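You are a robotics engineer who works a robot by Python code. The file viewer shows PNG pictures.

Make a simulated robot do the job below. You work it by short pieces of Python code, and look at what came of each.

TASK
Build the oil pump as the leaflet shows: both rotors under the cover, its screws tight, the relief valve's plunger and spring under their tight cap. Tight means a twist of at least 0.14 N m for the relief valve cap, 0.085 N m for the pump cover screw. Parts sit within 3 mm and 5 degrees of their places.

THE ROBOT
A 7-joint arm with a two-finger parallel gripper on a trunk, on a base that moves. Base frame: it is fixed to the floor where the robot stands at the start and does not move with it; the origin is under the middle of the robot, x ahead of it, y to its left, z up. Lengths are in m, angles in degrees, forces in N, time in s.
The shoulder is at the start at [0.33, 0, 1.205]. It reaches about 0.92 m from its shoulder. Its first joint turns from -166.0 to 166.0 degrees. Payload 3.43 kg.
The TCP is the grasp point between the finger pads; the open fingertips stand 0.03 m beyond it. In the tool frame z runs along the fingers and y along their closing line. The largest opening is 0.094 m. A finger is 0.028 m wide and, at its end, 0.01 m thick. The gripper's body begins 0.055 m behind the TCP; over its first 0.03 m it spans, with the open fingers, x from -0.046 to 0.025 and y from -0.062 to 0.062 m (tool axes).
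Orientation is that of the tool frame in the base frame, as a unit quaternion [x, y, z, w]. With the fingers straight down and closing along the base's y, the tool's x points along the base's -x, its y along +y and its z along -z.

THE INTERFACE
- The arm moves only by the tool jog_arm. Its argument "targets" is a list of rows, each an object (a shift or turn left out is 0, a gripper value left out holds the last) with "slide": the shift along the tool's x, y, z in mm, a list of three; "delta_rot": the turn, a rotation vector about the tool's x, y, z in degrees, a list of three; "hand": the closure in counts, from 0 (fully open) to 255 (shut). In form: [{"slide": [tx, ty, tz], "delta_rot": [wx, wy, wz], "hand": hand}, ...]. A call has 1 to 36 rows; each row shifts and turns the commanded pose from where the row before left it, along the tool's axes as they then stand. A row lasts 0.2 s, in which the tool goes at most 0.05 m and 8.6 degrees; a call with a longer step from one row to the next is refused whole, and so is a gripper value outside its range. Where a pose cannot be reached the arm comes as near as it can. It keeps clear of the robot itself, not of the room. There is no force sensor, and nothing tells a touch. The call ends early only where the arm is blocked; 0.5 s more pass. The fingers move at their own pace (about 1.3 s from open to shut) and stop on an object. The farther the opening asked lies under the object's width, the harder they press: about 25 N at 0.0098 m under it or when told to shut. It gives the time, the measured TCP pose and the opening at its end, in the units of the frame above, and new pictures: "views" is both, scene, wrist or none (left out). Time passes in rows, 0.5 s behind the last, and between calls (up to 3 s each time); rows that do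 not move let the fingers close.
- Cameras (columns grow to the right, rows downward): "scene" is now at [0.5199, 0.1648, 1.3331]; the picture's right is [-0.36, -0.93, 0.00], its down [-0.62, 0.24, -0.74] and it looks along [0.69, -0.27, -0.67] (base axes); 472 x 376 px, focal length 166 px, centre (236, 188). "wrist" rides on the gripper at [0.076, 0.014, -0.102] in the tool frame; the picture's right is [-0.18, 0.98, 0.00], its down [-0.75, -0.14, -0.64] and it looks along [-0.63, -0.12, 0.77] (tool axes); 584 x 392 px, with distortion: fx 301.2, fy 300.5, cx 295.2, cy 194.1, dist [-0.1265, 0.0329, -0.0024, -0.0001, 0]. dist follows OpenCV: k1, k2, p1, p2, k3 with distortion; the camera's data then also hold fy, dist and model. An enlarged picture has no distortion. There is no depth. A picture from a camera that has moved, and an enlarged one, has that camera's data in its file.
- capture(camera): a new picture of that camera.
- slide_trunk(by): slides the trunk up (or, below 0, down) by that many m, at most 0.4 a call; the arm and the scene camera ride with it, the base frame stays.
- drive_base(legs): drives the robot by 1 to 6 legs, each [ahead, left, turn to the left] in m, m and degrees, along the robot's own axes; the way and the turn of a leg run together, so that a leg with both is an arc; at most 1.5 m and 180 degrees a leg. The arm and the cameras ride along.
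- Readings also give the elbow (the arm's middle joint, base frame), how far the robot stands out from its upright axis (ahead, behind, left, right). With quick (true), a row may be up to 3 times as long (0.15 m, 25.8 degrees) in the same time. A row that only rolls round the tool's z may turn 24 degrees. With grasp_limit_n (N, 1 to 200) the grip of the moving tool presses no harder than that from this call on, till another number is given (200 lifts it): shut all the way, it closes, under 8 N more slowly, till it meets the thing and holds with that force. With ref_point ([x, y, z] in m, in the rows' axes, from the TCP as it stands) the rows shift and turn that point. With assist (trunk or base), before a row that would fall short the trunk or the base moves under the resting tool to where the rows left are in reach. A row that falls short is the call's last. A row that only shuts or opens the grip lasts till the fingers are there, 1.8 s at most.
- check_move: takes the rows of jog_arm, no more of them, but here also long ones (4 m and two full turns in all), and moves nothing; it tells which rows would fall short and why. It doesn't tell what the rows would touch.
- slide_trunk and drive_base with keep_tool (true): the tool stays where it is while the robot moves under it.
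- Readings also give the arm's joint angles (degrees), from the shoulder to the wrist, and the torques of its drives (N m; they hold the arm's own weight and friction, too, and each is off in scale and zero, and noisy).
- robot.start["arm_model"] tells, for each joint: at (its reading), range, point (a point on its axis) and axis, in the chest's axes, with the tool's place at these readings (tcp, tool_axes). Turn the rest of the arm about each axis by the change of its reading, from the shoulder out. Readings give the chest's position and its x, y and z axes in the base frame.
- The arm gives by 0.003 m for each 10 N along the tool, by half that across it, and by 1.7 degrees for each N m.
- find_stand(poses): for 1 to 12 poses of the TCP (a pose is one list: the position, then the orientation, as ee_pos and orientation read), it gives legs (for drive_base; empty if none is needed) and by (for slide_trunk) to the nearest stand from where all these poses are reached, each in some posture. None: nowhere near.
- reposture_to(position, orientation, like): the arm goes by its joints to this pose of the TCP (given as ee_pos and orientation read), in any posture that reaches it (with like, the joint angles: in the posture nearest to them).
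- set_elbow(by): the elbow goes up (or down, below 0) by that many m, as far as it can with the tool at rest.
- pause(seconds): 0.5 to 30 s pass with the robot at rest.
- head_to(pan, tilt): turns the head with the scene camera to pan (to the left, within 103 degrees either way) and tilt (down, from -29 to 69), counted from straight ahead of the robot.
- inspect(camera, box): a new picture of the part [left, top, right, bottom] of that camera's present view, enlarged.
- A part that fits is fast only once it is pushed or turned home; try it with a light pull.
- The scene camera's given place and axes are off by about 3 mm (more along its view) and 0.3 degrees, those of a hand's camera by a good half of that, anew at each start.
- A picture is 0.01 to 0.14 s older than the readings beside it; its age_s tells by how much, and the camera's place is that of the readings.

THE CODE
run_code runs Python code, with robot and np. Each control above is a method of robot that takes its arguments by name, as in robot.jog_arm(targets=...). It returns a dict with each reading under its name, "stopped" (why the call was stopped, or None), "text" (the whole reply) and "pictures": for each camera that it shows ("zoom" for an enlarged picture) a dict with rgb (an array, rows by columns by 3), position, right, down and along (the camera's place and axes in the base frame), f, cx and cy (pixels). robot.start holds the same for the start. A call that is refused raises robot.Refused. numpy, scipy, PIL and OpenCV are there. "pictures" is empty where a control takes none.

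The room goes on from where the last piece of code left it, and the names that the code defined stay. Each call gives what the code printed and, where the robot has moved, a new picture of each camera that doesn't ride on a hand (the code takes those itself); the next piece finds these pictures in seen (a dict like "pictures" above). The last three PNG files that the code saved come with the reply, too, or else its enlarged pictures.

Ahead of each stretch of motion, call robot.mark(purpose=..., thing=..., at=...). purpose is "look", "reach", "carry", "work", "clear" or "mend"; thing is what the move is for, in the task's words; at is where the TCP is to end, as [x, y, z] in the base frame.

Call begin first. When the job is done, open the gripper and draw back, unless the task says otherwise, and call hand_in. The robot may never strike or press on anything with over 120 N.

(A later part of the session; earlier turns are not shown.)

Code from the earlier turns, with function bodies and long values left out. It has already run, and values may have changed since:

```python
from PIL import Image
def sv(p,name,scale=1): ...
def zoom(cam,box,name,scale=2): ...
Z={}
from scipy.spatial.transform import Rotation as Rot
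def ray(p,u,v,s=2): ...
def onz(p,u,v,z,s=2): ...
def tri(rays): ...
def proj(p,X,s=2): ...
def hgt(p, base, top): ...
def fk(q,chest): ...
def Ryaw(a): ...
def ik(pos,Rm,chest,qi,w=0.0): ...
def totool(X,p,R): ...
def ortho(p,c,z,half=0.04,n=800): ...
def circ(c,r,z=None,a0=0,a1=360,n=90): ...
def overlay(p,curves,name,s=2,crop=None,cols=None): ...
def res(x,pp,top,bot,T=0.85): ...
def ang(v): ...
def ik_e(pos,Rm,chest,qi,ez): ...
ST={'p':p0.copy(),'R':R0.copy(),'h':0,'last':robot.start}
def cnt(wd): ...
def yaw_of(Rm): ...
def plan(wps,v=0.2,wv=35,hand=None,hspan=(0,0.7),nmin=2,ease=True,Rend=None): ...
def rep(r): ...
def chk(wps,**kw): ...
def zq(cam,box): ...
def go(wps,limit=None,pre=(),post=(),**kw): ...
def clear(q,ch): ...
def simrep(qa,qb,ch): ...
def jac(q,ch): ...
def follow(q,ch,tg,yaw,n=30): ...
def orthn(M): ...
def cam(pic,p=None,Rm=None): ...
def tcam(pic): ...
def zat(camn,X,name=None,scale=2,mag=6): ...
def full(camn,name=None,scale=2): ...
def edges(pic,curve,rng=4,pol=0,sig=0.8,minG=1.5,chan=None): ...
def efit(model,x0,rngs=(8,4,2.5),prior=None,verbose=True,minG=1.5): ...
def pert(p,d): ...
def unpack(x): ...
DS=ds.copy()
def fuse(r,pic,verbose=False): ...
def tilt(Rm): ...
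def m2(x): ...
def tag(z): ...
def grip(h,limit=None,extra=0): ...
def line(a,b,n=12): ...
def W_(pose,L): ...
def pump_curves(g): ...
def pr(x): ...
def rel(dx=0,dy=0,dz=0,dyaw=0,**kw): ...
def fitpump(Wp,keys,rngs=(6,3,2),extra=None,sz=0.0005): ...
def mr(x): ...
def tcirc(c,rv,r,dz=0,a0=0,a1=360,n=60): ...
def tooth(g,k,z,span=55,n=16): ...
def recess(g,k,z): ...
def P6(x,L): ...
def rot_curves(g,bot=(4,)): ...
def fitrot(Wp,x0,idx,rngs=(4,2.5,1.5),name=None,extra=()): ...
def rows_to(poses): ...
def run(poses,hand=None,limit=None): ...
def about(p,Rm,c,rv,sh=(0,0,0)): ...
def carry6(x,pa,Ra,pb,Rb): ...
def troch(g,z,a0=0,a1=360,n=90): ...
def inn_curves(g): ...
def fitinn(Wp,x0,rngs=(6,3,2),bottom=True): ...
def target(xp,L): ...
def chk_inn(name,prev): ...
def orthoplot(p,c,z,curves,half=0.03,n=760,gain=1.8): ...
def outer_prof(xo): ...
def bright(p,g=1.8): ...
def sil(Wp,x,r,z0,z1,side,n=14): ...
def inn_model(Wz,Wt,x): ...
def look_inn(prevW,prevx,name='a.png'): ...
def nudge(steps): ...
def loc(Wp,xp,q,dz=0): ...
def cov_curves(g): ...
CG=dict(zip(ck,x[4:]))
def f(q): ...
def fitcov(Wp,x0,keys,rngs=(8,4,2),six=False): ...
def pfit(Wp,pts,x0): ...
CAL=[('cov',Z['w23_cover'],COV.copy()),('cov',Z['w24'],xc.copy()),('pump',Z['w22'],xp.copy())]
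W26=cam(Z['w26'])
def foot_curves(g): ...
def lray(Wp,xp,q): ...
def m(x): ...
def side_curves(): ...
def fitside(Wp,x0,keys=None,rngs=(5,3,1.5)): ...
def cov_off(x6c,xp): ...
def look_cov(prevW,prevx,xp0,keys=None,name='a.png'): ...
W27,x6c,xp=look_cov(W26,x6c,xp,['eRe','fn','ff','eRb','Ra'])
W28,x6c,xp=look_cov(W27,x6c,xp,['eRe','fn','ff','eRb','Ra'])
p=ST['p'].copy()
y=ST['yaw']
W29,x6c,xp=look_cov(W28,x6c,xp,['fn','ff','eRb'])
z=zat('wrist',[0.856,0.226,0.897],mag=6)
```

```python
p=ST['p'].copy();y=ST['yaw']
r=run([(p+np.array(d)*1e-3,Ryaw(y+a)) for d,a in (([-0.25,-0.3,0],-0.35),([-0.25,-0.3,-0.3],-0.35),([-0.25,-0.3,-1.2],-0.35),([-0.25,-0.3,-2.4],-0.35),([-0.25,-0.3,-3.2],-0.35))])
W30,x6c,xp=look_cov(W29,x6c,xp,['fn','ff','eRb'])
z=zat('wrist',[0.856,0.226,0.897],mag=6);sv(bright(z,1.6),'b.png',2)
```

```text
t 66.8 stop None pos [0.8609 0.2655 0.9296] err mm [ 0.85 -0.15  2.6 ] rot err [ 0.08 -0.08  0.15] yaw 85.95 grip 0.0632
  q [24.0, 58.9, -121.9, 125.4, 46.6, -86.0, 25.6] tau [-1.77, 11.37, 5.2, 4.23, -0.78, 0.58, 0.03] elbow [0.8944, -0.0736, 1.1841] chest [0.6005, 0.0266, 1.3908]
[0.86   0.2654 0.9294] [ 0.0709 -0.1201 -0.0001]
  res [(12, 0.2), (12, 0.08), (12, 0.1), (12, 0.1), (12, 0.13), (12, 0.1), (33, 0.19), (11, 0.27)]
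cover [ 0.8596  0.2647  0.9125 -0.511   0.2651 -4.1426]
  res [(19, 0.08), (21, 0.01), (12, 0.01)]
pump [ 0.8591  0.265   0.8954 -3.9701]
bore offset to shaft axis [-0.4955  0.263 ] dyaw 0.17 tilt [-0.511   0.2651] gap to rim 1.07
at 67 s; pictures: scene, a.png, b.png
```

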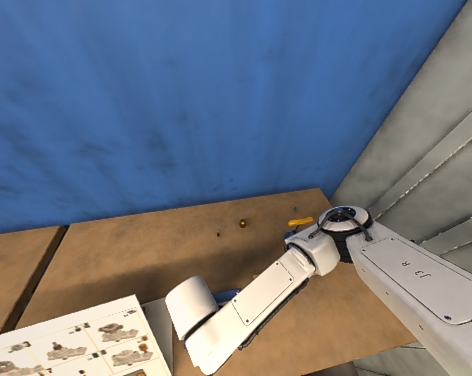

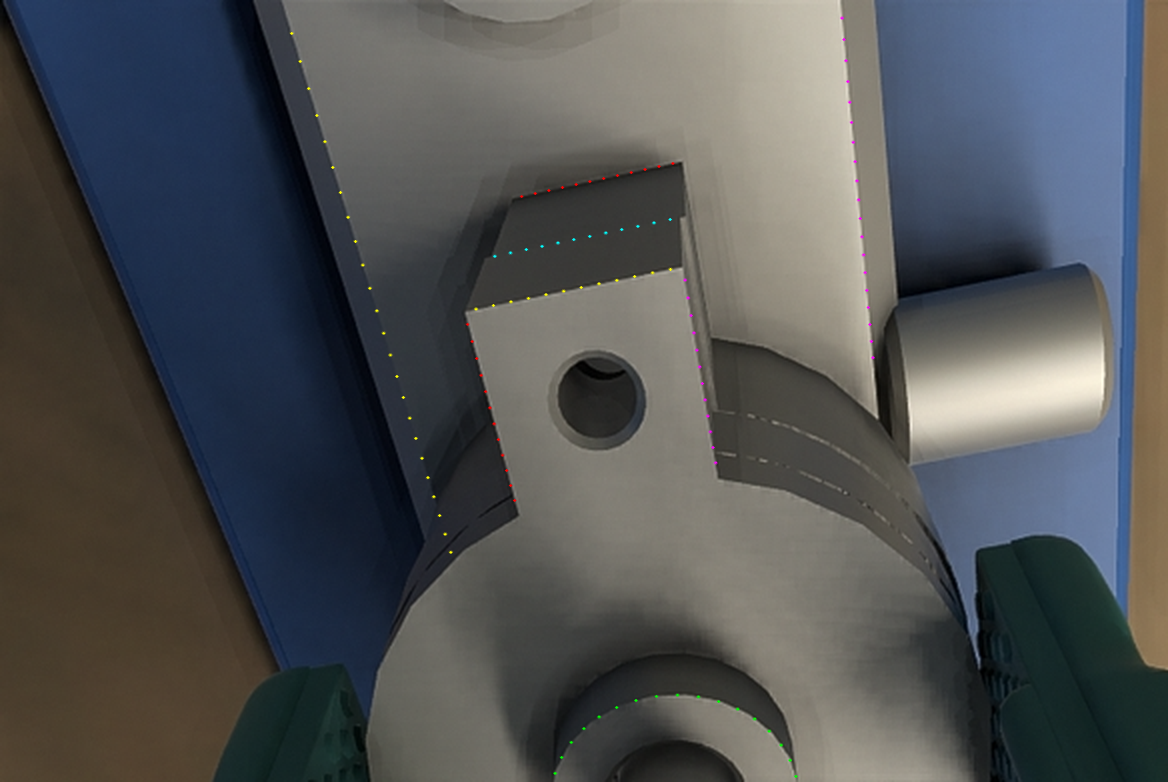

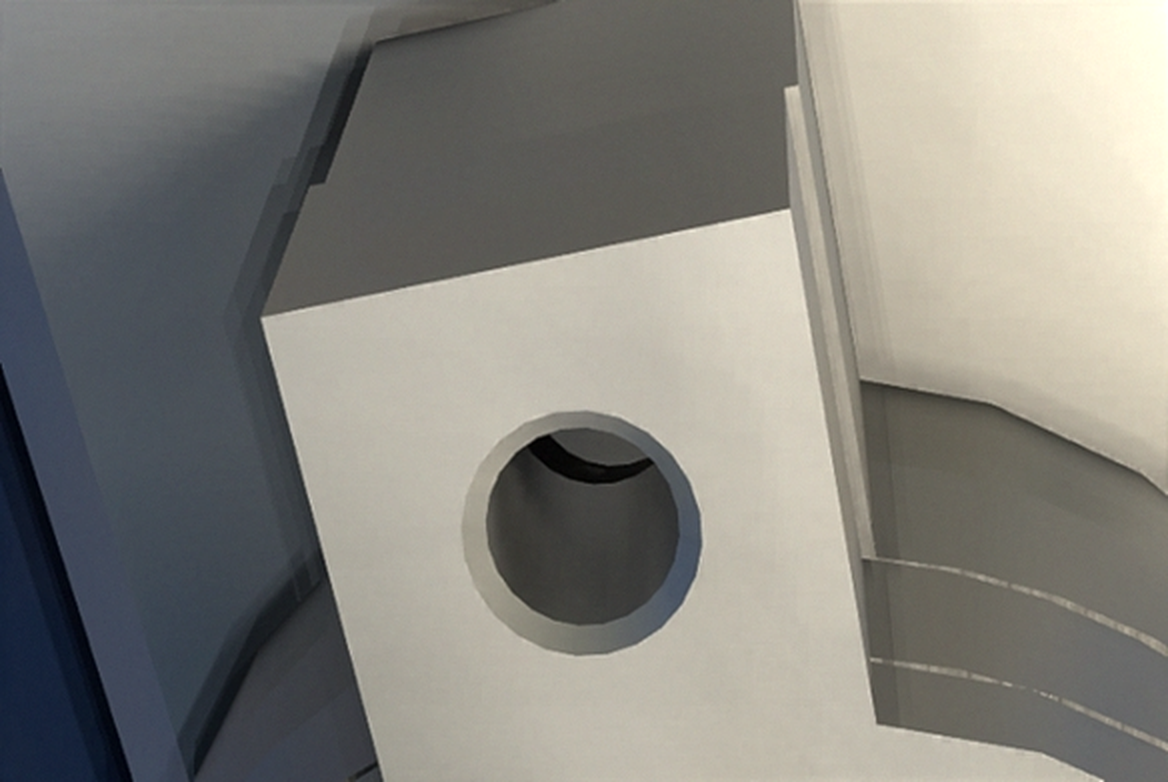

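```python
r=nudge([[-0.2,0,0.8],[-0.5,0.05,1.3],[-0.7,0.1,1.3]])
W31,x6c,xp=look_cov(W30,x6c,xp,['fn','ff','eRb'])
z=zat('wrist',[0.856,0.226,0.897],mag=6);sv(bright(z,1.6),'b.png',2)
```

```text
t 67.5 stop None pos [0.8606 0.2657 0.9296] err mm [ 1.25 -0.05  1.3 ] rot err [ 0.07 -0.25  0.15] yaw 85.95 grip 0.0632
  q [24.0, 58.8, -121.9, 125.4, 46.6, -86.1, 25.7] tau [-1.15, 11.86, 5.98, 4.85, -0.79, 0.5, 0.01] elbow [0.893, -0.0689, 1.1822] chest [0.6005, 0.0267, 1.3907]
[0.8596 0.2656 0.9293] [ 0.0353 -0.1656 -0.0001]
  res [(12, 0.21), (12, 0.05), (12, 0.09), (12, 0.1), (12, 0.01), (12, 0.09), (36, 0.15), (12, 0.49)]
cover [ 0.8592  0.265   0.9122 -0.3882  0.1088 -4.1514]
  res [(19, 0.08), (21, 0.0), (12, 0.05)]
pump [ 0.859   0.2649  0.8953 -4.0098]
bore offset to shaft axis [-0.1834 -0.0052] dyaw 0.14 tilt [-0.3882  0.1088] gap to rim 0.96
at 68 s; pictures: scene, a.png, b.png
```

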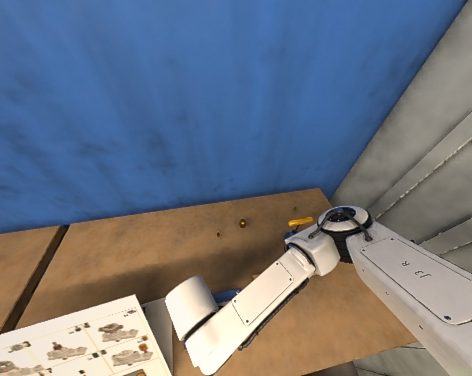

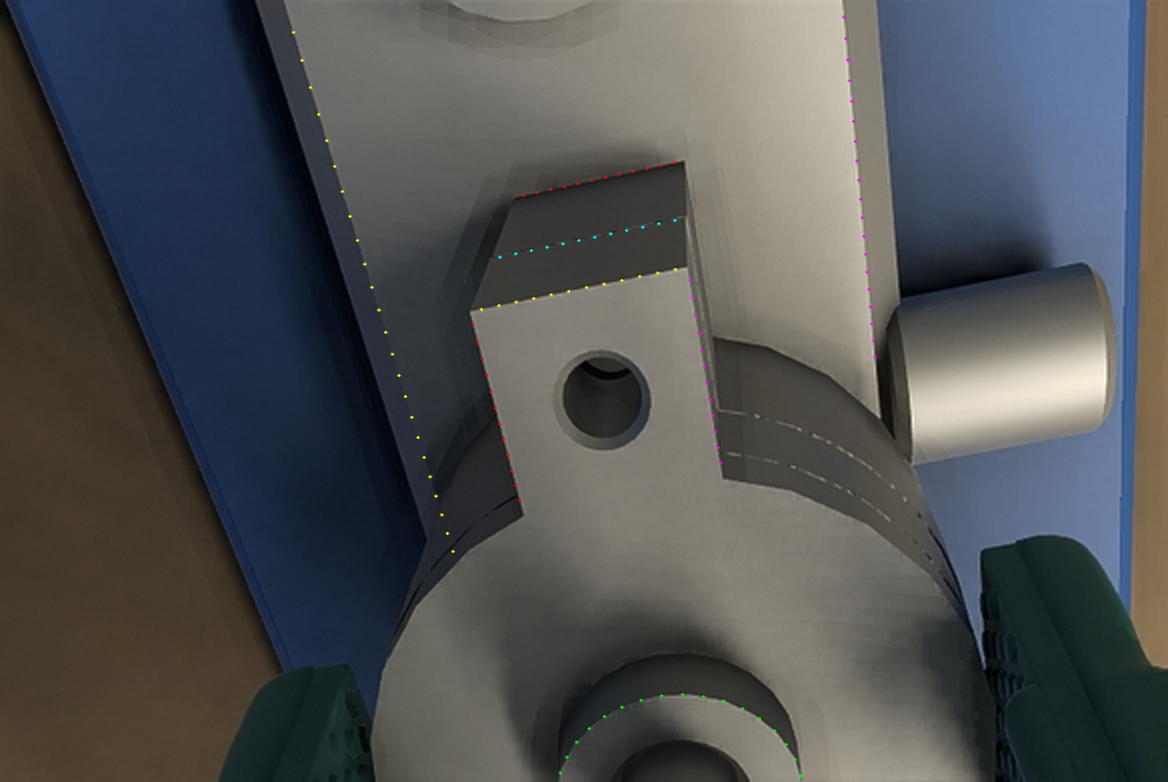

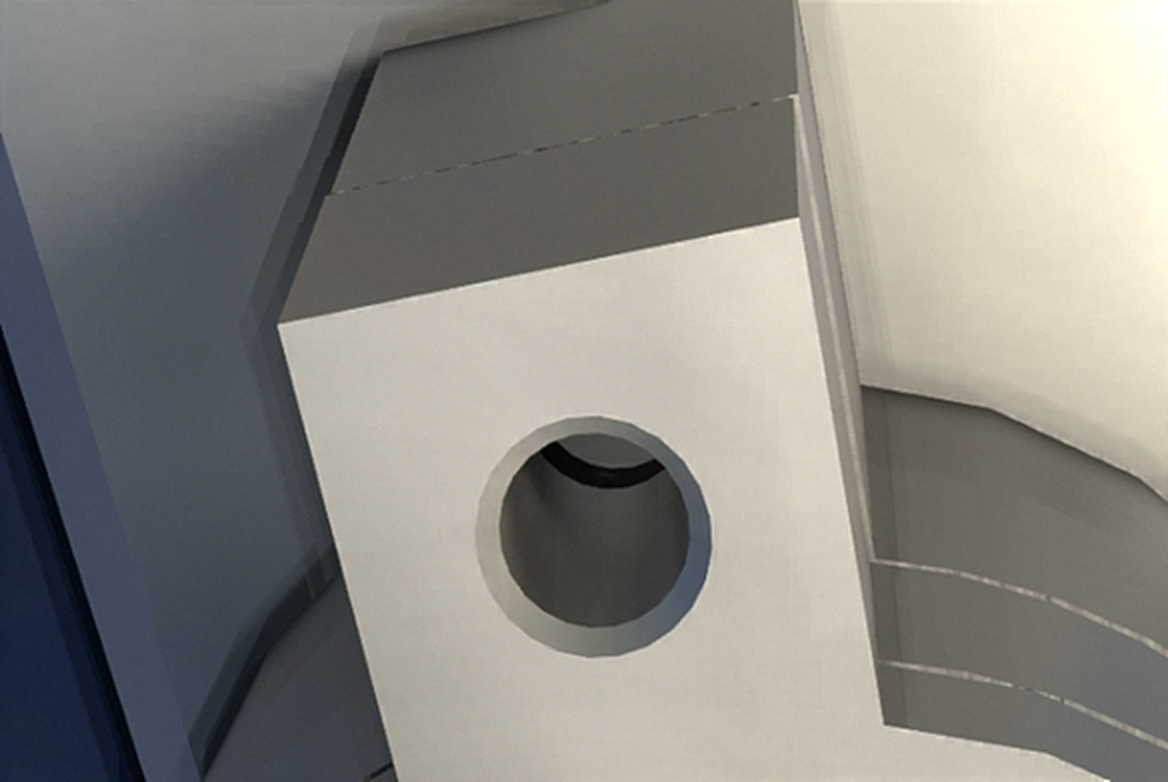

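```python
CAL.append(('pump',dict(W31),xp.copy()));COVP=np.array([xp[0],xp[1],xp[2]+0.0165,xp[3]])
robot.mark(purpose="clear", thing="pump cover", at=[0.86,0.255,0.95])
r=grip(cnt(0.078))
robot.mark(purpose="reach", thing="pump cover screw", at=[0.903,-0.077,0.90])
r=go([(0.86,0.255,0.95,86),(0.875,0.13,0.975,86),(0.899,-0.05,0.945,86),(0.9035,-0.077,0.925,86)],v=0.2,hand=cnt(0.024),hspan=(0.42,1))
Z['w32']=zat('wrist',[0.9035,-0.077,0.868],'a.png',mag=6);W32=cam(Z['w32']);print(W32['pc'],tilt(W32['Rc']))
sv(bright(W32,2),'a.png',2)
Z['w32b']=zat('wrist',[0.899,-0.126,0.868],mag=6)
Z['s32']=zat('scene',[0.858,0.25,0.9],'b.png')
Z['s32key']=zat('scene',[1.03,-0.105,0.97],'c.png',mag=5)
```

```text
t 68.3 stop None pos [0.8587 0.2658 0.9289] err mm [-0.65  0.05  0.6 ] rot err [ 0.08 -0.08  0.15] yaw 85.95 grip 0.0784
  q [24.0, 58.7, -122.1, 125.3, 46.4, -86.0, 25.8] tau [-1.24, 12.93, 6.52, 6.15, -1.35, 0.25, 0.13] elbow [0.8944, -0.0736, 1.1817] chest [0.6006, 0.0268, 1.3906]
t 71.2 stop None pos [ 0.9052 -0.0781  0.9254] err mm [ 1.7 -1.1  0.4] rot err [0.25 0.07 0.03] yaw 86.03 grip 0.0236
  q [72.8, 80.9, -138.3, 129.9, 48.0, -62.1, -14.6] tau [-0.39, 15.71, 5.85, 4.11, -1.24, 0.14, 0.06] elbow [0.7319, -0.316, 1.3052] chest [0.6005, 0.0267, 1.391]
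[ 0.9049 -0.0771  0.9251] [0.235  0.0883 0.0002]
at 71 s; pictures: scene, a.png, b.png, c.png
```

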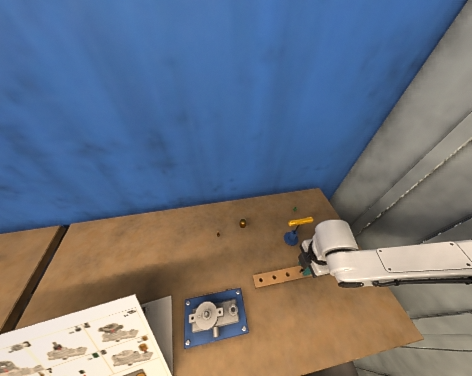

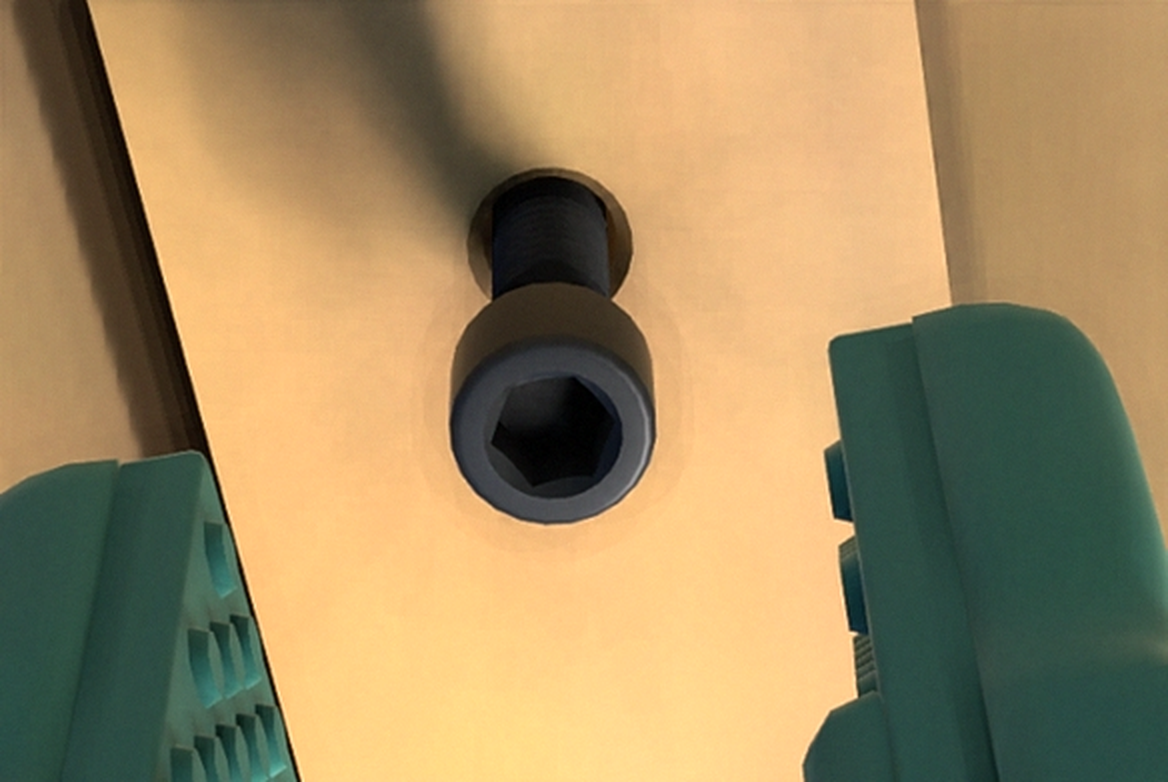

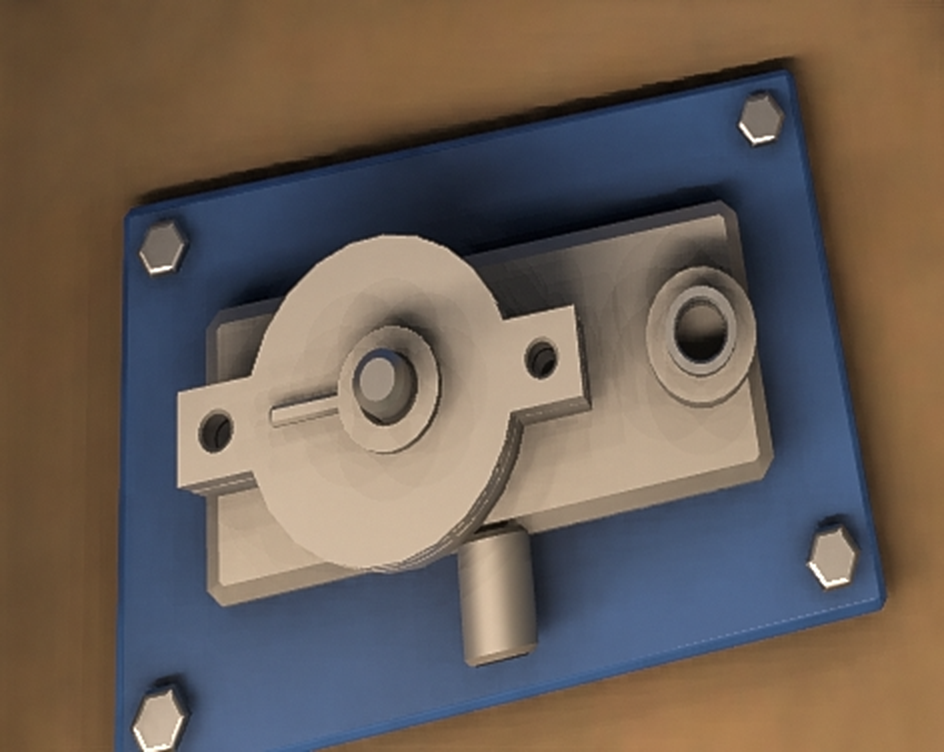

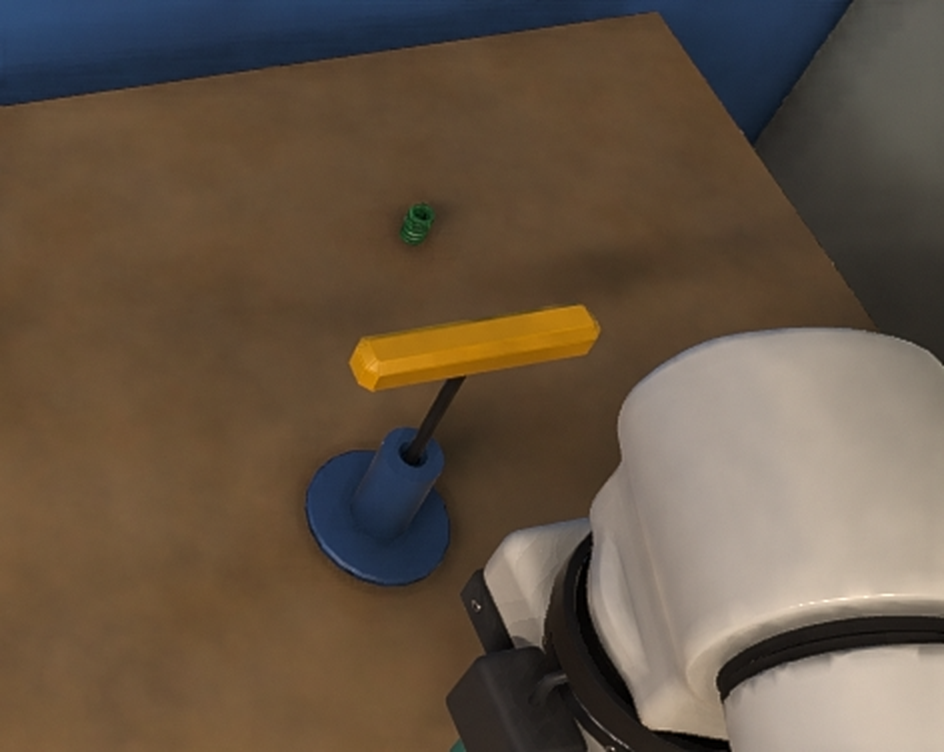

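```python
print('hole',onz(W32,550,243,0.8540),'r',np.linalg.norm(onz(W32,468,243,0.854)-onz(W32,633,243,0.854))/2)
for zt in (0.876,0.877,0.878,0.879): print(zt,onz(W32,554,433,zt),np.linalg.norm(onz(W32,451,428,zt-.0005)-onz(W32,656,428,zt-.0005))/2, onz(W32,553,283,zt-0.006),onz(W32,553,337,zt-0.0005))
print(tri([ray(W32,554,433),ray(pert(Z['s3_rack'],DS),610,348),ray(pert(Z['s1_rack'],DS),629,404)]))
B32=bright(W32,2)
def scr_head(x,g): return [P6(x,circ([0,0,-0.0005],g['R'],n=48)),P6(x,circ([0,0,0],g['rc'],n=36)),P6(x,circ([0,0,-g['hh']],g['R'],a0=-140,a1=-35,n=16))]
SG=dict(R=0.005,rc=0.0033,hh=0.006,L=0.026,rs=0.003)
c=onz(W32,554,433,0.8775)
x=efit(lambda x:[(B32,c_) for c_ in scr_head(np.r_[x[:3],0,0,0],dict(SG,rc=x[3],hh=x[4]))],np.r_[c,0.0033,0.006],rngs=(4,2),minG=0.5);print(x)
overlay(B32,scr_head(np.r_[x[:3],0,0,0],dict(SG,rc=x[3],hh=x[4])),'a.png');xs=x
sv(bright(Z['w32b'],2),'b.png',2)
```

```text
hole [ 0.9052 -0.0792  0.854 ] r 0.004249713331960959
0.876 [ 0.905  -0.0796  0.876 ] 0.0047945969463091724 [ 0.9038 -0.0841  0.87  ] [ 0.9039 -0.084   0.8755]
0.877 [ 0.9049 -0.0801  0.877 ] 0.004762981694494825 [ 0.9037 -0.0846  0.871 ] [ 0.9038 -0.0845  0.8765]
0.878 [ 0.9048 -0.0806  0.878 ] 0.004731366442680477 [ 0.9036 -0.085   0.872 ] [ 0.9037 -0.0849  0.8775]
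0.879 [ 0.9047 -0.0811  0.879 ] 0.0046997511908661305 [ 0.9035 -0.0854  0.873 ] [ 0.9036 -0.0854  0.8785]
(array([ 0.9054, -0.0778,  0.8725]), [0.13, 0.6, 0.52])
  res [(48, 0.13), (33, 0.09), (14, 0.12)]
[ 0.9057 -0.0772  0.8712  0.0033  0.0062]
at 71 s; pictures: a.png, b.png
```

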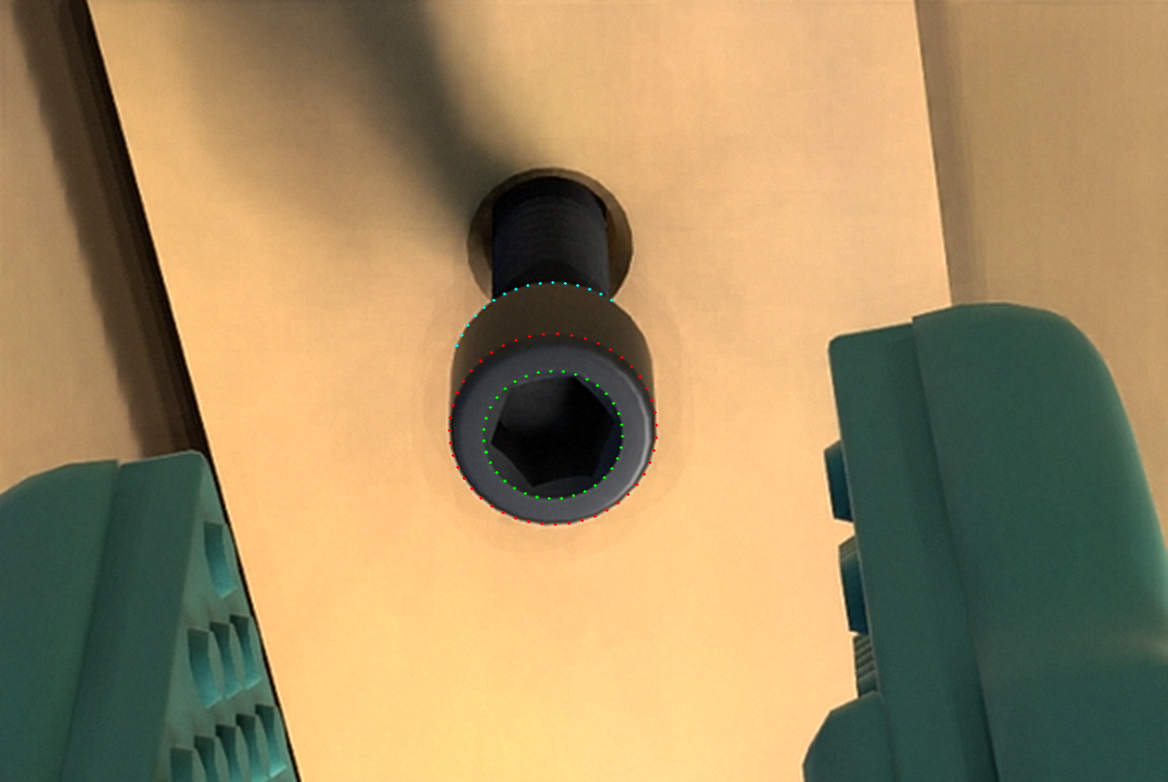

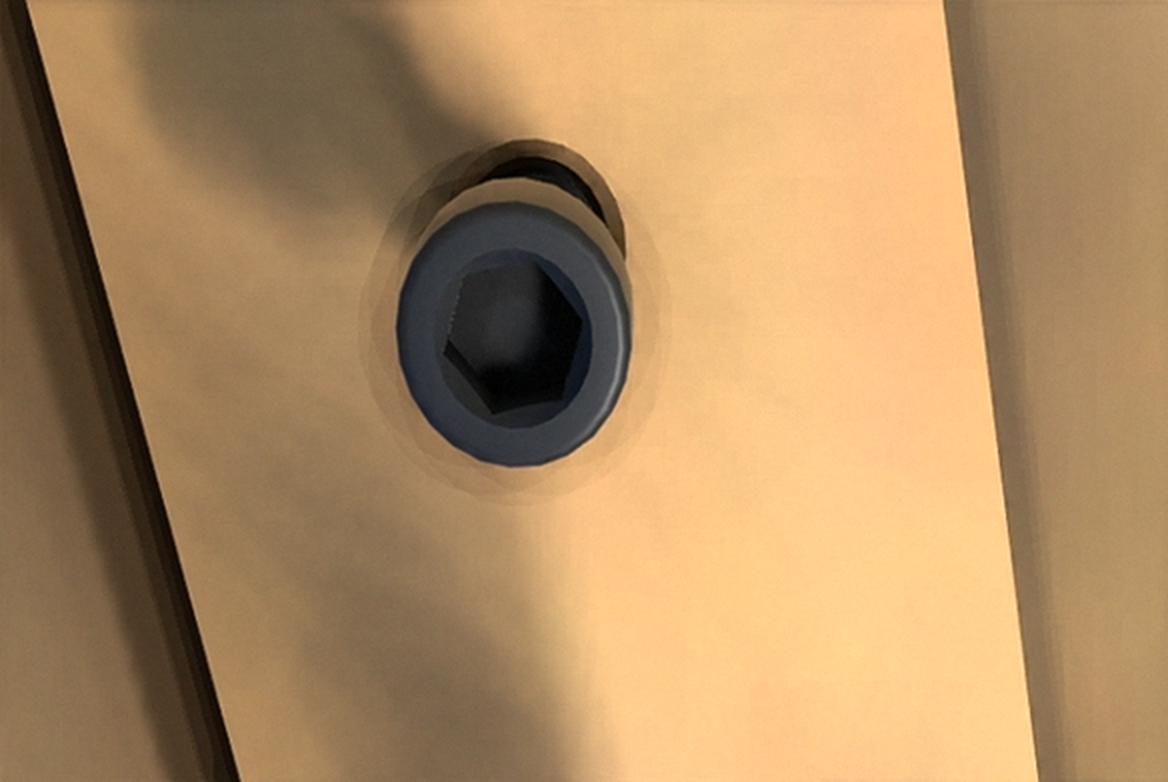

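```python
S1r,S3r=pert(Z['s1_rack'],DS),pert(Z['s3_rack'],DS)
def crop(p,c,h=45,k=5):
    im=Image.fromarray(bright(p,1.6)['rgb']).crop((c[0]//2-h//2,c[1]//2-h//2,c[0]//2+h//2,c[1]//2+h//2));return np.array(im.resize((440,440),Image.LANCZOS))
Image.fromarray(np.vstack([np.hstack([crop(S1r,(614,420)),crop(S1r,(790,466))]),np.hstack([crop(S3r,(608,362)),crop(S3r,(730,344))])])).save('a.png')
```

```text
at 71 s; pictures: a.png
```

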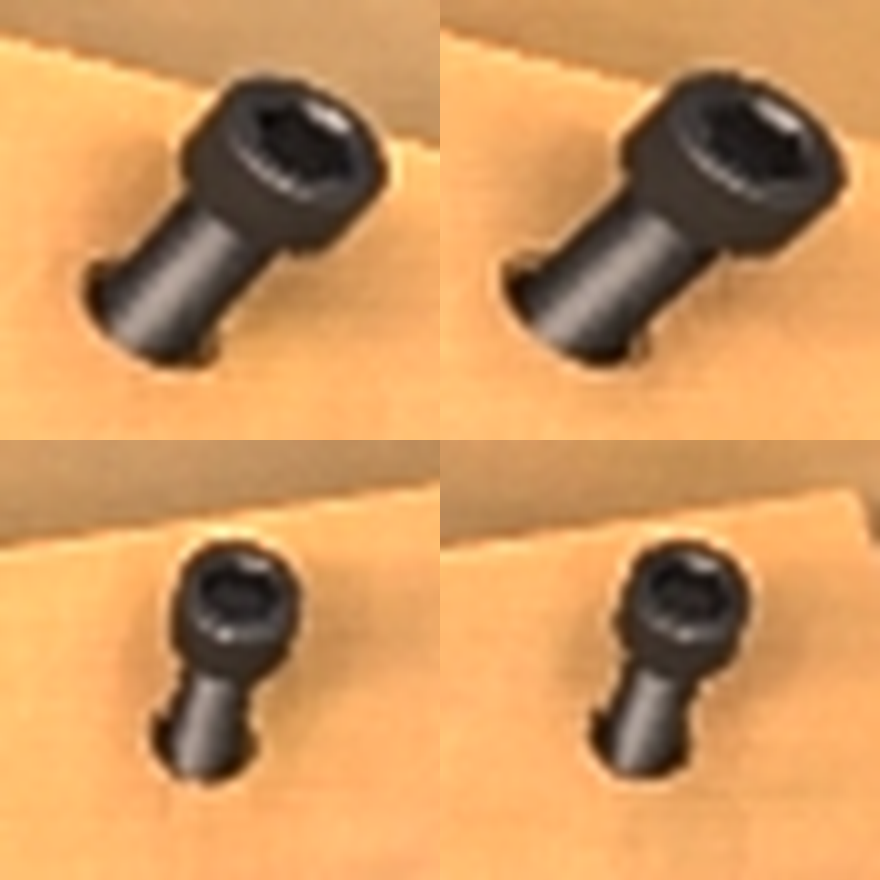

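```python
W32b=cam(Z['w32b'])
h1=tri([ray(W32,554,433),ray(S1r,630.6,404),ray(S3r,611.8,348.4)]);o1=tri([ray(W32,550,243),ray(S1r,600.4,438.4),ray(S3r,605,377.4)])
h2=tri([ray(W32b,515,338),ray(S1r,809.4,449.6),ray(S3r,735.6,330.4)]);o2=tri([ray(W32b,528,250),ray(S1r,773.4,483.6),ray(S3r,726,359)])
print(h1,o1,h1[0]-o1[0]);print(h2,o2,h2[0]-o2[0])
```

```text
(array([ 0.9051, -0.0781,  0.8728]), [0.27, 0.5, 0.65]) (array([ 0.9052, -0.0784,  0.8522]), [0.19, 0.41, 0.54]) [-0.0001  0.0004  0.0207]
(array([ 0.9017, -0.1283,  0.8727]), [0.21, 0.7, 0.84]) (array([ 0.9019, -0.1285,  0.8521]), [0.22, 0.5, 0.62]) [-0.0002  0.0002  0.0206]
at 71 s; pictures: none, as the robot has not moved
```

```python
SG.update(R=0.00497,L=0.024,hh=0.006)
robot.mark(purpose="reach", thing="pump cover screw", at=[0.905,-0.078,0.8953])
r=go([(0.9045,-0.0779,0.8953,86)],v=0.05,hand=cnt(0.019),hspan=(0,1))
W33=cam(zat('wrist',[0.905,-0.078,0.866],mag=6));print(W33['pc'],tilt(W33['Rc']));B=bright(W33,2)
x=efit(lambda x:[(B,c_) for c_ in scr_head(np.r_[x[:3],0,0,0],SG)],[0.9052,-0.0781,0.8728],rngs=(14,6,3),minG=0.5);print(x,Rot.from_euler('z',-86,degrees=True).apply(x-W33['pc'])*1000)
overlay(B,scr_head(np.r_[x[:3],0,0,0],SG),'a.png')
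```

```text
t 72.5 stop None pos [ 0.9072 -0.0779  0.8957] err mm [2.7 0.  0.4] rot err [0.25 0.07 0.03] yaw 86.03 grip 0.0195
  q [74.7, 74.9, -138.4, 125.4, 45.7, -63.9, -18.4] tau [-0.93, 15.64, 6.22, 4.47, -1.29, 0.22, 0.06] elbow [0.7153, -0.3049, 1.2675] chest [0.6006, 0.0253, 1.3919]
[ 0.9062 -0.0774  0.8956] [0.2372 0.1388 0.0003]
  res [(48, 0.21), (34, 0.24), (15, 0.26)]
[ 0.9053 -0.0778  0.8732] [ -0.493    0.8641 -22.342 ]
at 73 s; pictures: scene, a.png
```

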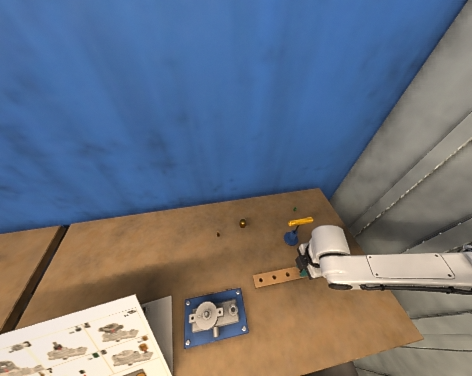

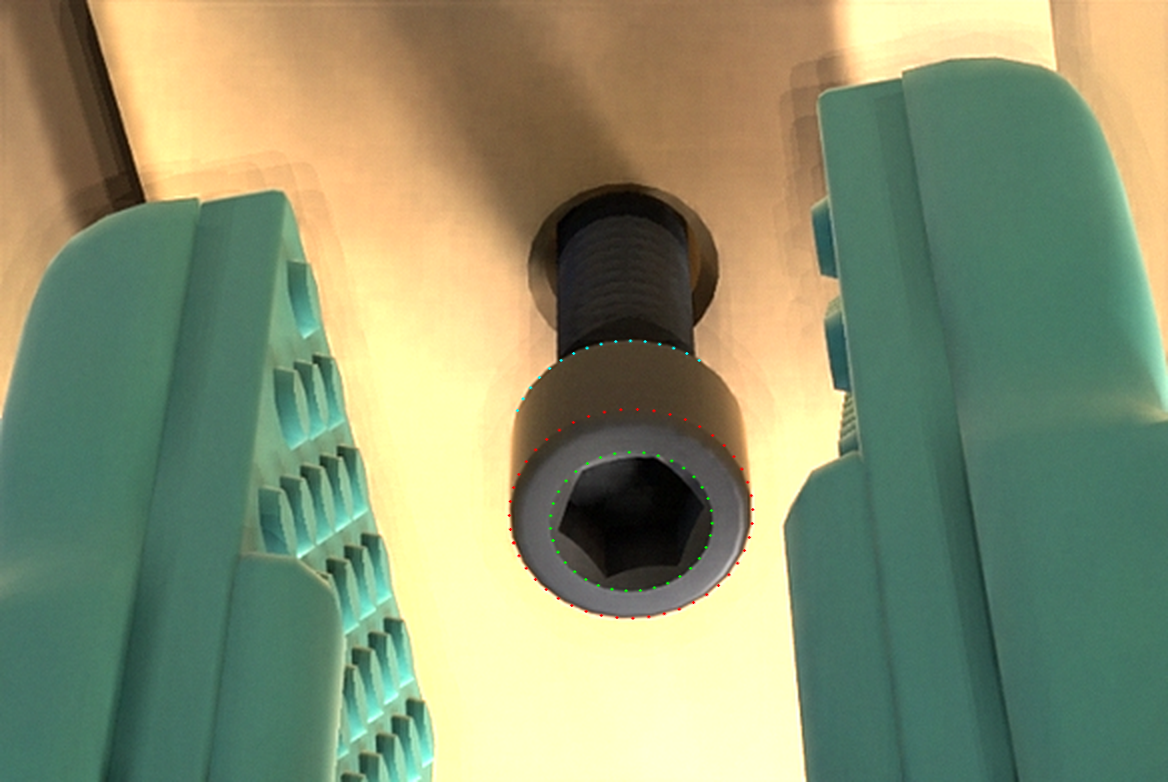

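```python
p=ST['p'].copy();r=run([(p+[-0.0008,0,0],ST['R'])]);r=grip(255)
HL=target(COVP,[0,0.039,0]);HR=target(COVP,[0,-0.039,0]);print(HL,HR)
robot.mark(purpose="carry", thing="pump cover screw", at=[float(HL[0]),float(HL[1]),0.948])
p=ST['p']
r=go([(p[0],p[1],0.915,86),(0.895,0.0,0.975,86),(0.868,0.22,1.008,86),(HL[0],HL[1]-0.003,1.0,86),(HL[0],HL[1],0.969,86)],v=0.2)
def scr_all(Wp,x,g=None):
    g=g or SG
    return [P6(x,circ([0,0,-0.0005],g['R'],a0=40,a1=150,n=16)),P6(x,circ([0,0,0],g['rc'],n=36)),P6(x,circ([0,0,-g['hh']],g['R'],a0=-130,a1=-45,n=16)),
            sil(Wp,x,g['rs'],-0.013,-0.028,1),sil(Wp,x,g['rs'],-0.013,-0.028,-1),P6(x,circ([0,0,-g['hh']-g['L']+g.get('ct',0.0006)],g['rs'],a0=-140,a1=-35,n=14))]
W34=cam(zat('wrist',ST['pm']+[0,0,-0.042],mag=5));W34c=cam(zat('wrist',[0.859,0.268,0.912],'b.png',mag=1.9));print(W34['pc'],tilt(W34['Rc']));B=bright(W34,2)
x0=np.r_[W34['pc']+[0,-0.0005,-0.0224],0,0,0]
overlay(B,scr_all(W34,x0),'a.png')
```

```text
t 72.9 stop None pos [ 0.9052 -0.0781  0.8953] err mm [ 1.5 -0.2  0. ] rot err [0.25 0.07 0.03] yaw 86.03 grip 0.0195
  q [74.9, 75.0, -138.6, 125.5, 45.5, -63.8, -18.4] tau [-0.96, 15.65, 6.47, 4.67, -1.24, 0.35, 0.05] elbow [0.7104, -0.3081, 1.2694] chest [0.6006, 0.0253, 1.3919]
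t 73.7 stop None pos [ 0.9053 -0.0781  0.8952] err mm [ 1.6 -0.2 -0.1] rot err [0.25 0.07 0.03] yaw 86.03 grip 0.009
  q [74.9, 75.0, -138.6, 125.5, 45.5, -63.8, -18.4] tau [-0.79, 15.39, 6.06, 4.0, -1.15, 0.27, 0.05] elbow [0.7104, -0.3081, 1.2694] chest [0.6006, 0.0253, 1.3919]
[0.8617 0.3038 0.9118] [0.8563 0.226  0.9118]
t 77.1 stop None pos [0.8601 0.305  0.9667] err mm [-1.62  1.16 -2.3 ] rot err [0.25 0.07 0.03] yaw 86.03 grip 0.009
  q [17.9, 57.2, -112.3, 125.4, 51.2, -92.8, 26.5] tau [-0.39, 13.61, 6.52, 5.42, -1.28, 0.32, 0.08] elbow [0.901, -0.0355, 1.1768] chest [0.6014, 0.0262, 1.3915]
[0.8605 0.3047 0.9673] [0.2363 0.1362 0.0003]
at 77 s; pictures: scene, b.png, a.png
```

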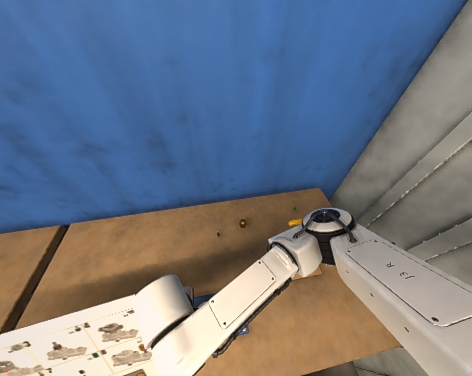

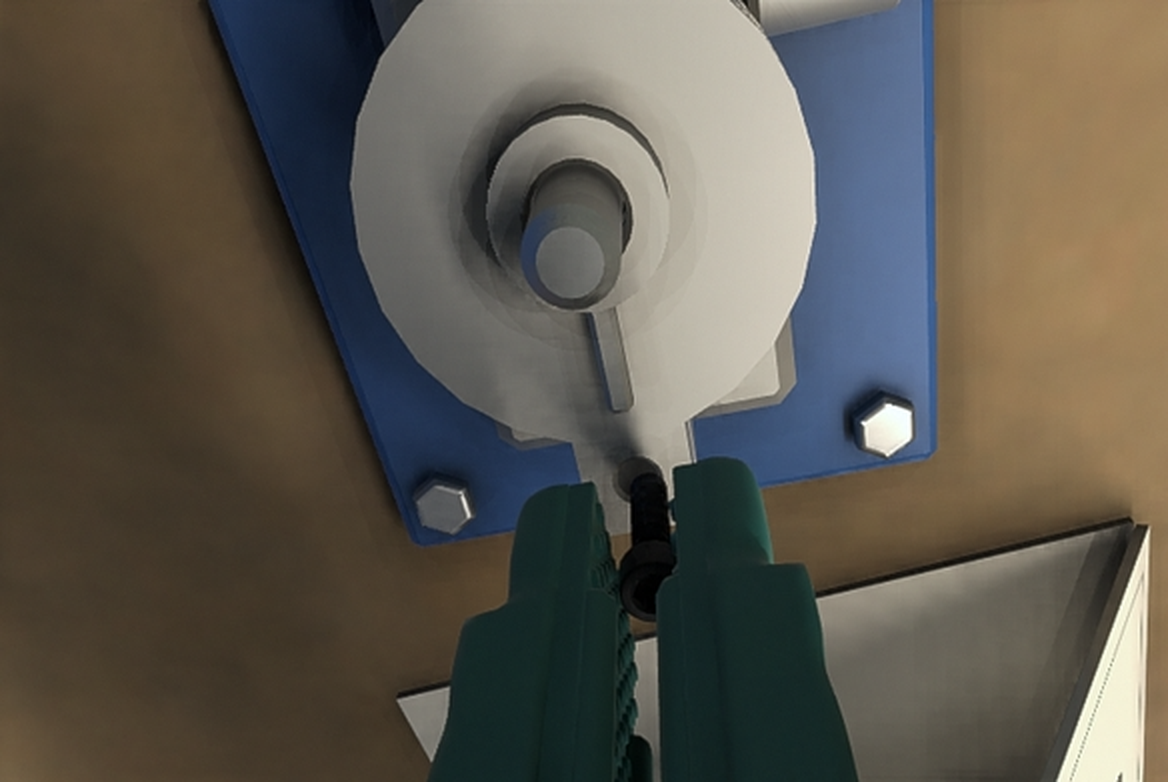

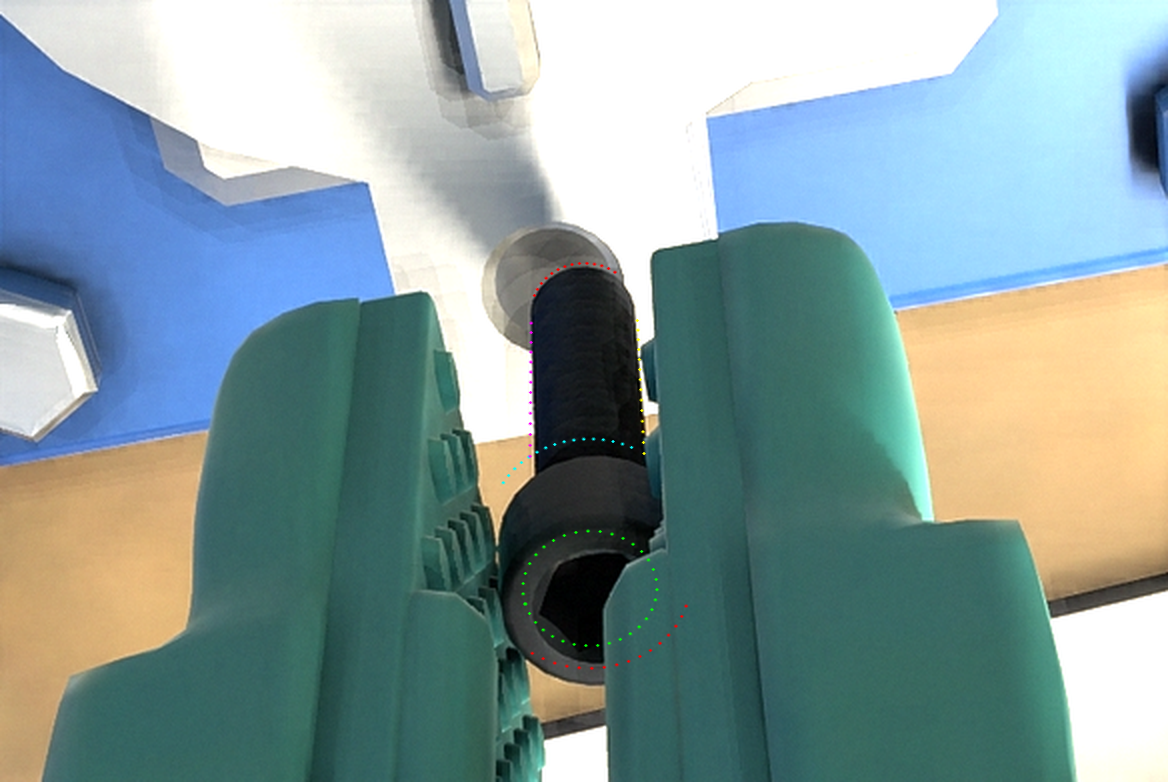

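```python
def fit_held_screw(Wp,x0,dz=-0.0224,rngs=(12,6,3,2)):
    B=bright(Wp,2)
    def cur(x):
        x=np.r_[x,0];g=SG
        return [P6(x,circ([0,0,-0.0005],g['R'],a0=-20,a1=75,n=16)),P6(x,circ([0,0,0],g['rc'],a0=-100,a1=60,n=24)),P6(x,circ([0,0,-g['hh']],g['R'],a0=-120,a1=-40,n=16)),
            sil(Wp,x,g['rs'],-0.013,-0.027,-1),sil(Wp,x,g['rs'],-0.022,-0.028,1),P6(x,circ([0,0,-g['hh']-g['L']+0.0006],g['rs'],a0=-140,a1=-35,n=14))]
    x=efit(lambda x:[(B,c) for c in cur(x)],x0,rngs=rngs,minG=0.5,prior=lambda x:np.array([(x[2]-Wp['pc'][2]-dz)/0.0005]))
    return np.r_[x,0],cur(x)
xs,cs=fit_held_screw(W34,np.r_[W34['pc']+[0,0.0006,-0.0224],-1.5,0]);tip=P6(xs,[[0,0,-0.030]])[0];print(xs,'rel',(xs[:3]-W34['pc'])*1000,'tip',tip)
def fit_top(Wc_,Wz,x0,side):
    cu=cov_curves(CG);s=1 if side=='L' else -1
    cur=[(Wc_,cu['B']),(Wc_,circ([0,0,0],0.0318,a0=-40,a1=50,n=40)),(Wc_,circ([0,0,0],0.0318,a0=130,a1=220,n=40)),(Wz,circ([0,s*0.039,0],0.0041,a0=-150,a1=10,n=24))]
    if side=='L': cur+=[(Wz,line([-0.009,0.0315,0],[-0.009,0.038,0])),(Wz,line([0.009,0.0315,0],[0.009,0.038,0]))]
    else: cur=[cur[3],(Wz,line([-0.009,-0.047,0],[-0.009,-0.041,0])),(Wz,line([0.009,-0.047,0],[0.009,-0.041,0])),(Wz,cu['eRe'])]+[(Wc_,c-[0,0,0.0165]) for k,c in side_curves().items() if k in ('fn','ff','eRb')]
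    x=efit(lambda x:[(p,W_(x,c)) for p,c in cur],x0,rngs=(7,4,2,1.5),minG=0.5,prior=lambda x:np.array([(x[3]+4.1)/0.1]));return x,[W_(x,c) for p,c in cur]
xt,ct=fit_top(W34c,W34,COVP,'L');h=target(xt,[0,0.039,0]);print(xt,'hole',h,'off',(h-tip)*1000)
overlay(bright(W34,1.5),cs+ct,'a.png')
```

```text
res [(16, 0.47), (24, 0.18), (16, 0.37), (14, 0.64), (14, 0.19), (14, 0.08)]
[ 0.8604  0.3054  0.9448 -2.053  -0.4912  0.    ] rel [ -0.1449   0.7609 -22.5038] tip [0.8606 0.3044 0.9149]
  res [(39, 0.17), (40, 0.21), (40, 0.3), (24, 0.25), (12, 0.21), (12, 0.1)]
[ 0.8595  0.265   0.9121 -4.1658] hole [0.8623 0.3039 0.9121] off [ 1.6652 -0.4288 -2.7592]
at 77 s; pictures: a.png
```

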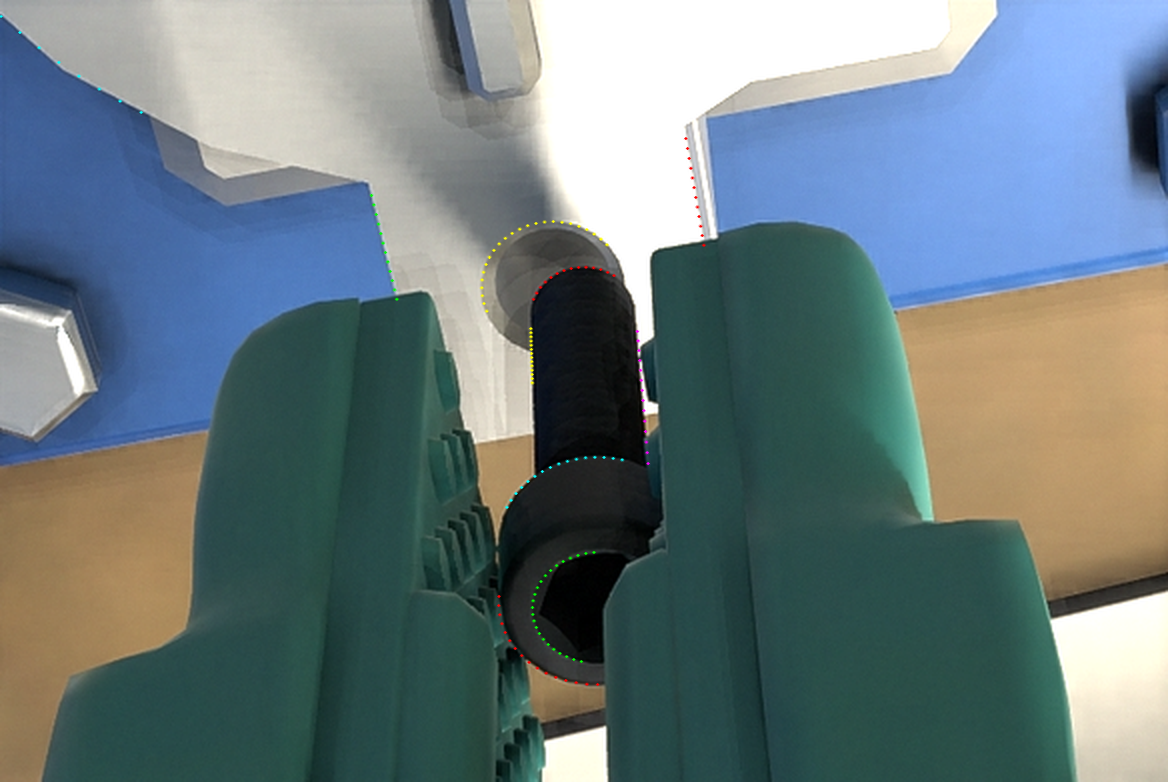

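```python
r=nudge([[0.9,-0.3,0],[1.6,-0.5,-0.3],[1.6,-0.5,-1.5],[1.6,-0.5,-3],[1.6,-0.5,-4.2],[1.6,-0.5,-4.8]])
def look_screw(prevW,prevx,side,dz=-0.0224,name='a.png'):
    Wz=cam(zat('wrist',ST['pm']+[0,0,-0.040],mag=5));Wc_=cam(zat('wrist',[0.859,0.268,0.912] if side=='L' else [0.856,0.215,0.89],mag=1.9 if side=='L' else 2.5));print(Wz['pc'],tilt(Wz['Rc']))
    xs,cs=fit_held_screw(Wz,carry6(prevx,prevW['pc'],prevW['Rc'],Wz['pc'],Wz['Rc'])[:5],dz,rngs=(8,4,2));tip=P6(xs,[[0,0,-0.030]])[0];print('screw',xs,'rel',(xs[:3]-Wz['pc'])*1000,'tip',tip)
    xt,ct=fit_top(Wc_,Wz,COVP,side);h=target(xt,[0,0.039 if side=='L' else -0.039,0]);print(xt,'hole',h,'off tip',(h-tip)*1000,'off head',(h-xs[:3])*1000)
    overlay(bright(Wz,1.5),cs+ct,name);return Wz,xs,xt
W35,xs,xt=look_screw(W34,xs,'L')
```

```text
t 78.4 stop None pos [0.8637 0.3028 0.9649] err mm [ 0.38 -0.54  0.7 ] rot err [0.17 0.16 0.03] yaw 86.03 grip 0.009
  q [18.1, 57.2, -112.6, 124.8, 51.0, -92.4, 26.0] tau [-0.2, 13.28, 7.18, 5.35, -1.33, 0.29, 0.08] elbow [0.9009, -0.0372, 1.179] chest [0.6014, 0.0261, 1.3915]
[0.8633 0.3033 0.9645] [0.1326 0.1109 0.0001]
  res [(16, 0.35), (23, 0.12), (16, 0.31), (14, 0.47), (14, 0.2), (14, 0.12)]
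screw [ 0.8632  0.304   0.942  -2.1649 -0.5319  0.    ] rel [ -0.1442   0.7262 -22.4855] tip [0.8635 0.3028 0.9121]
  res [(36, 0.23), (40, 0.21), (38, 0.28), (14, 0.12), (6, 0.17), (12, 0.05)]
[ 0.8596  0.2649  0.9123 -4.1513] hole [0.8624 0.3038 0.9123] off tip [-1.0741  0.9368  0.2638] off head [ -0.7957  -0.1965 -29.7135]
at 78 s; pictures: scene, a.png
```

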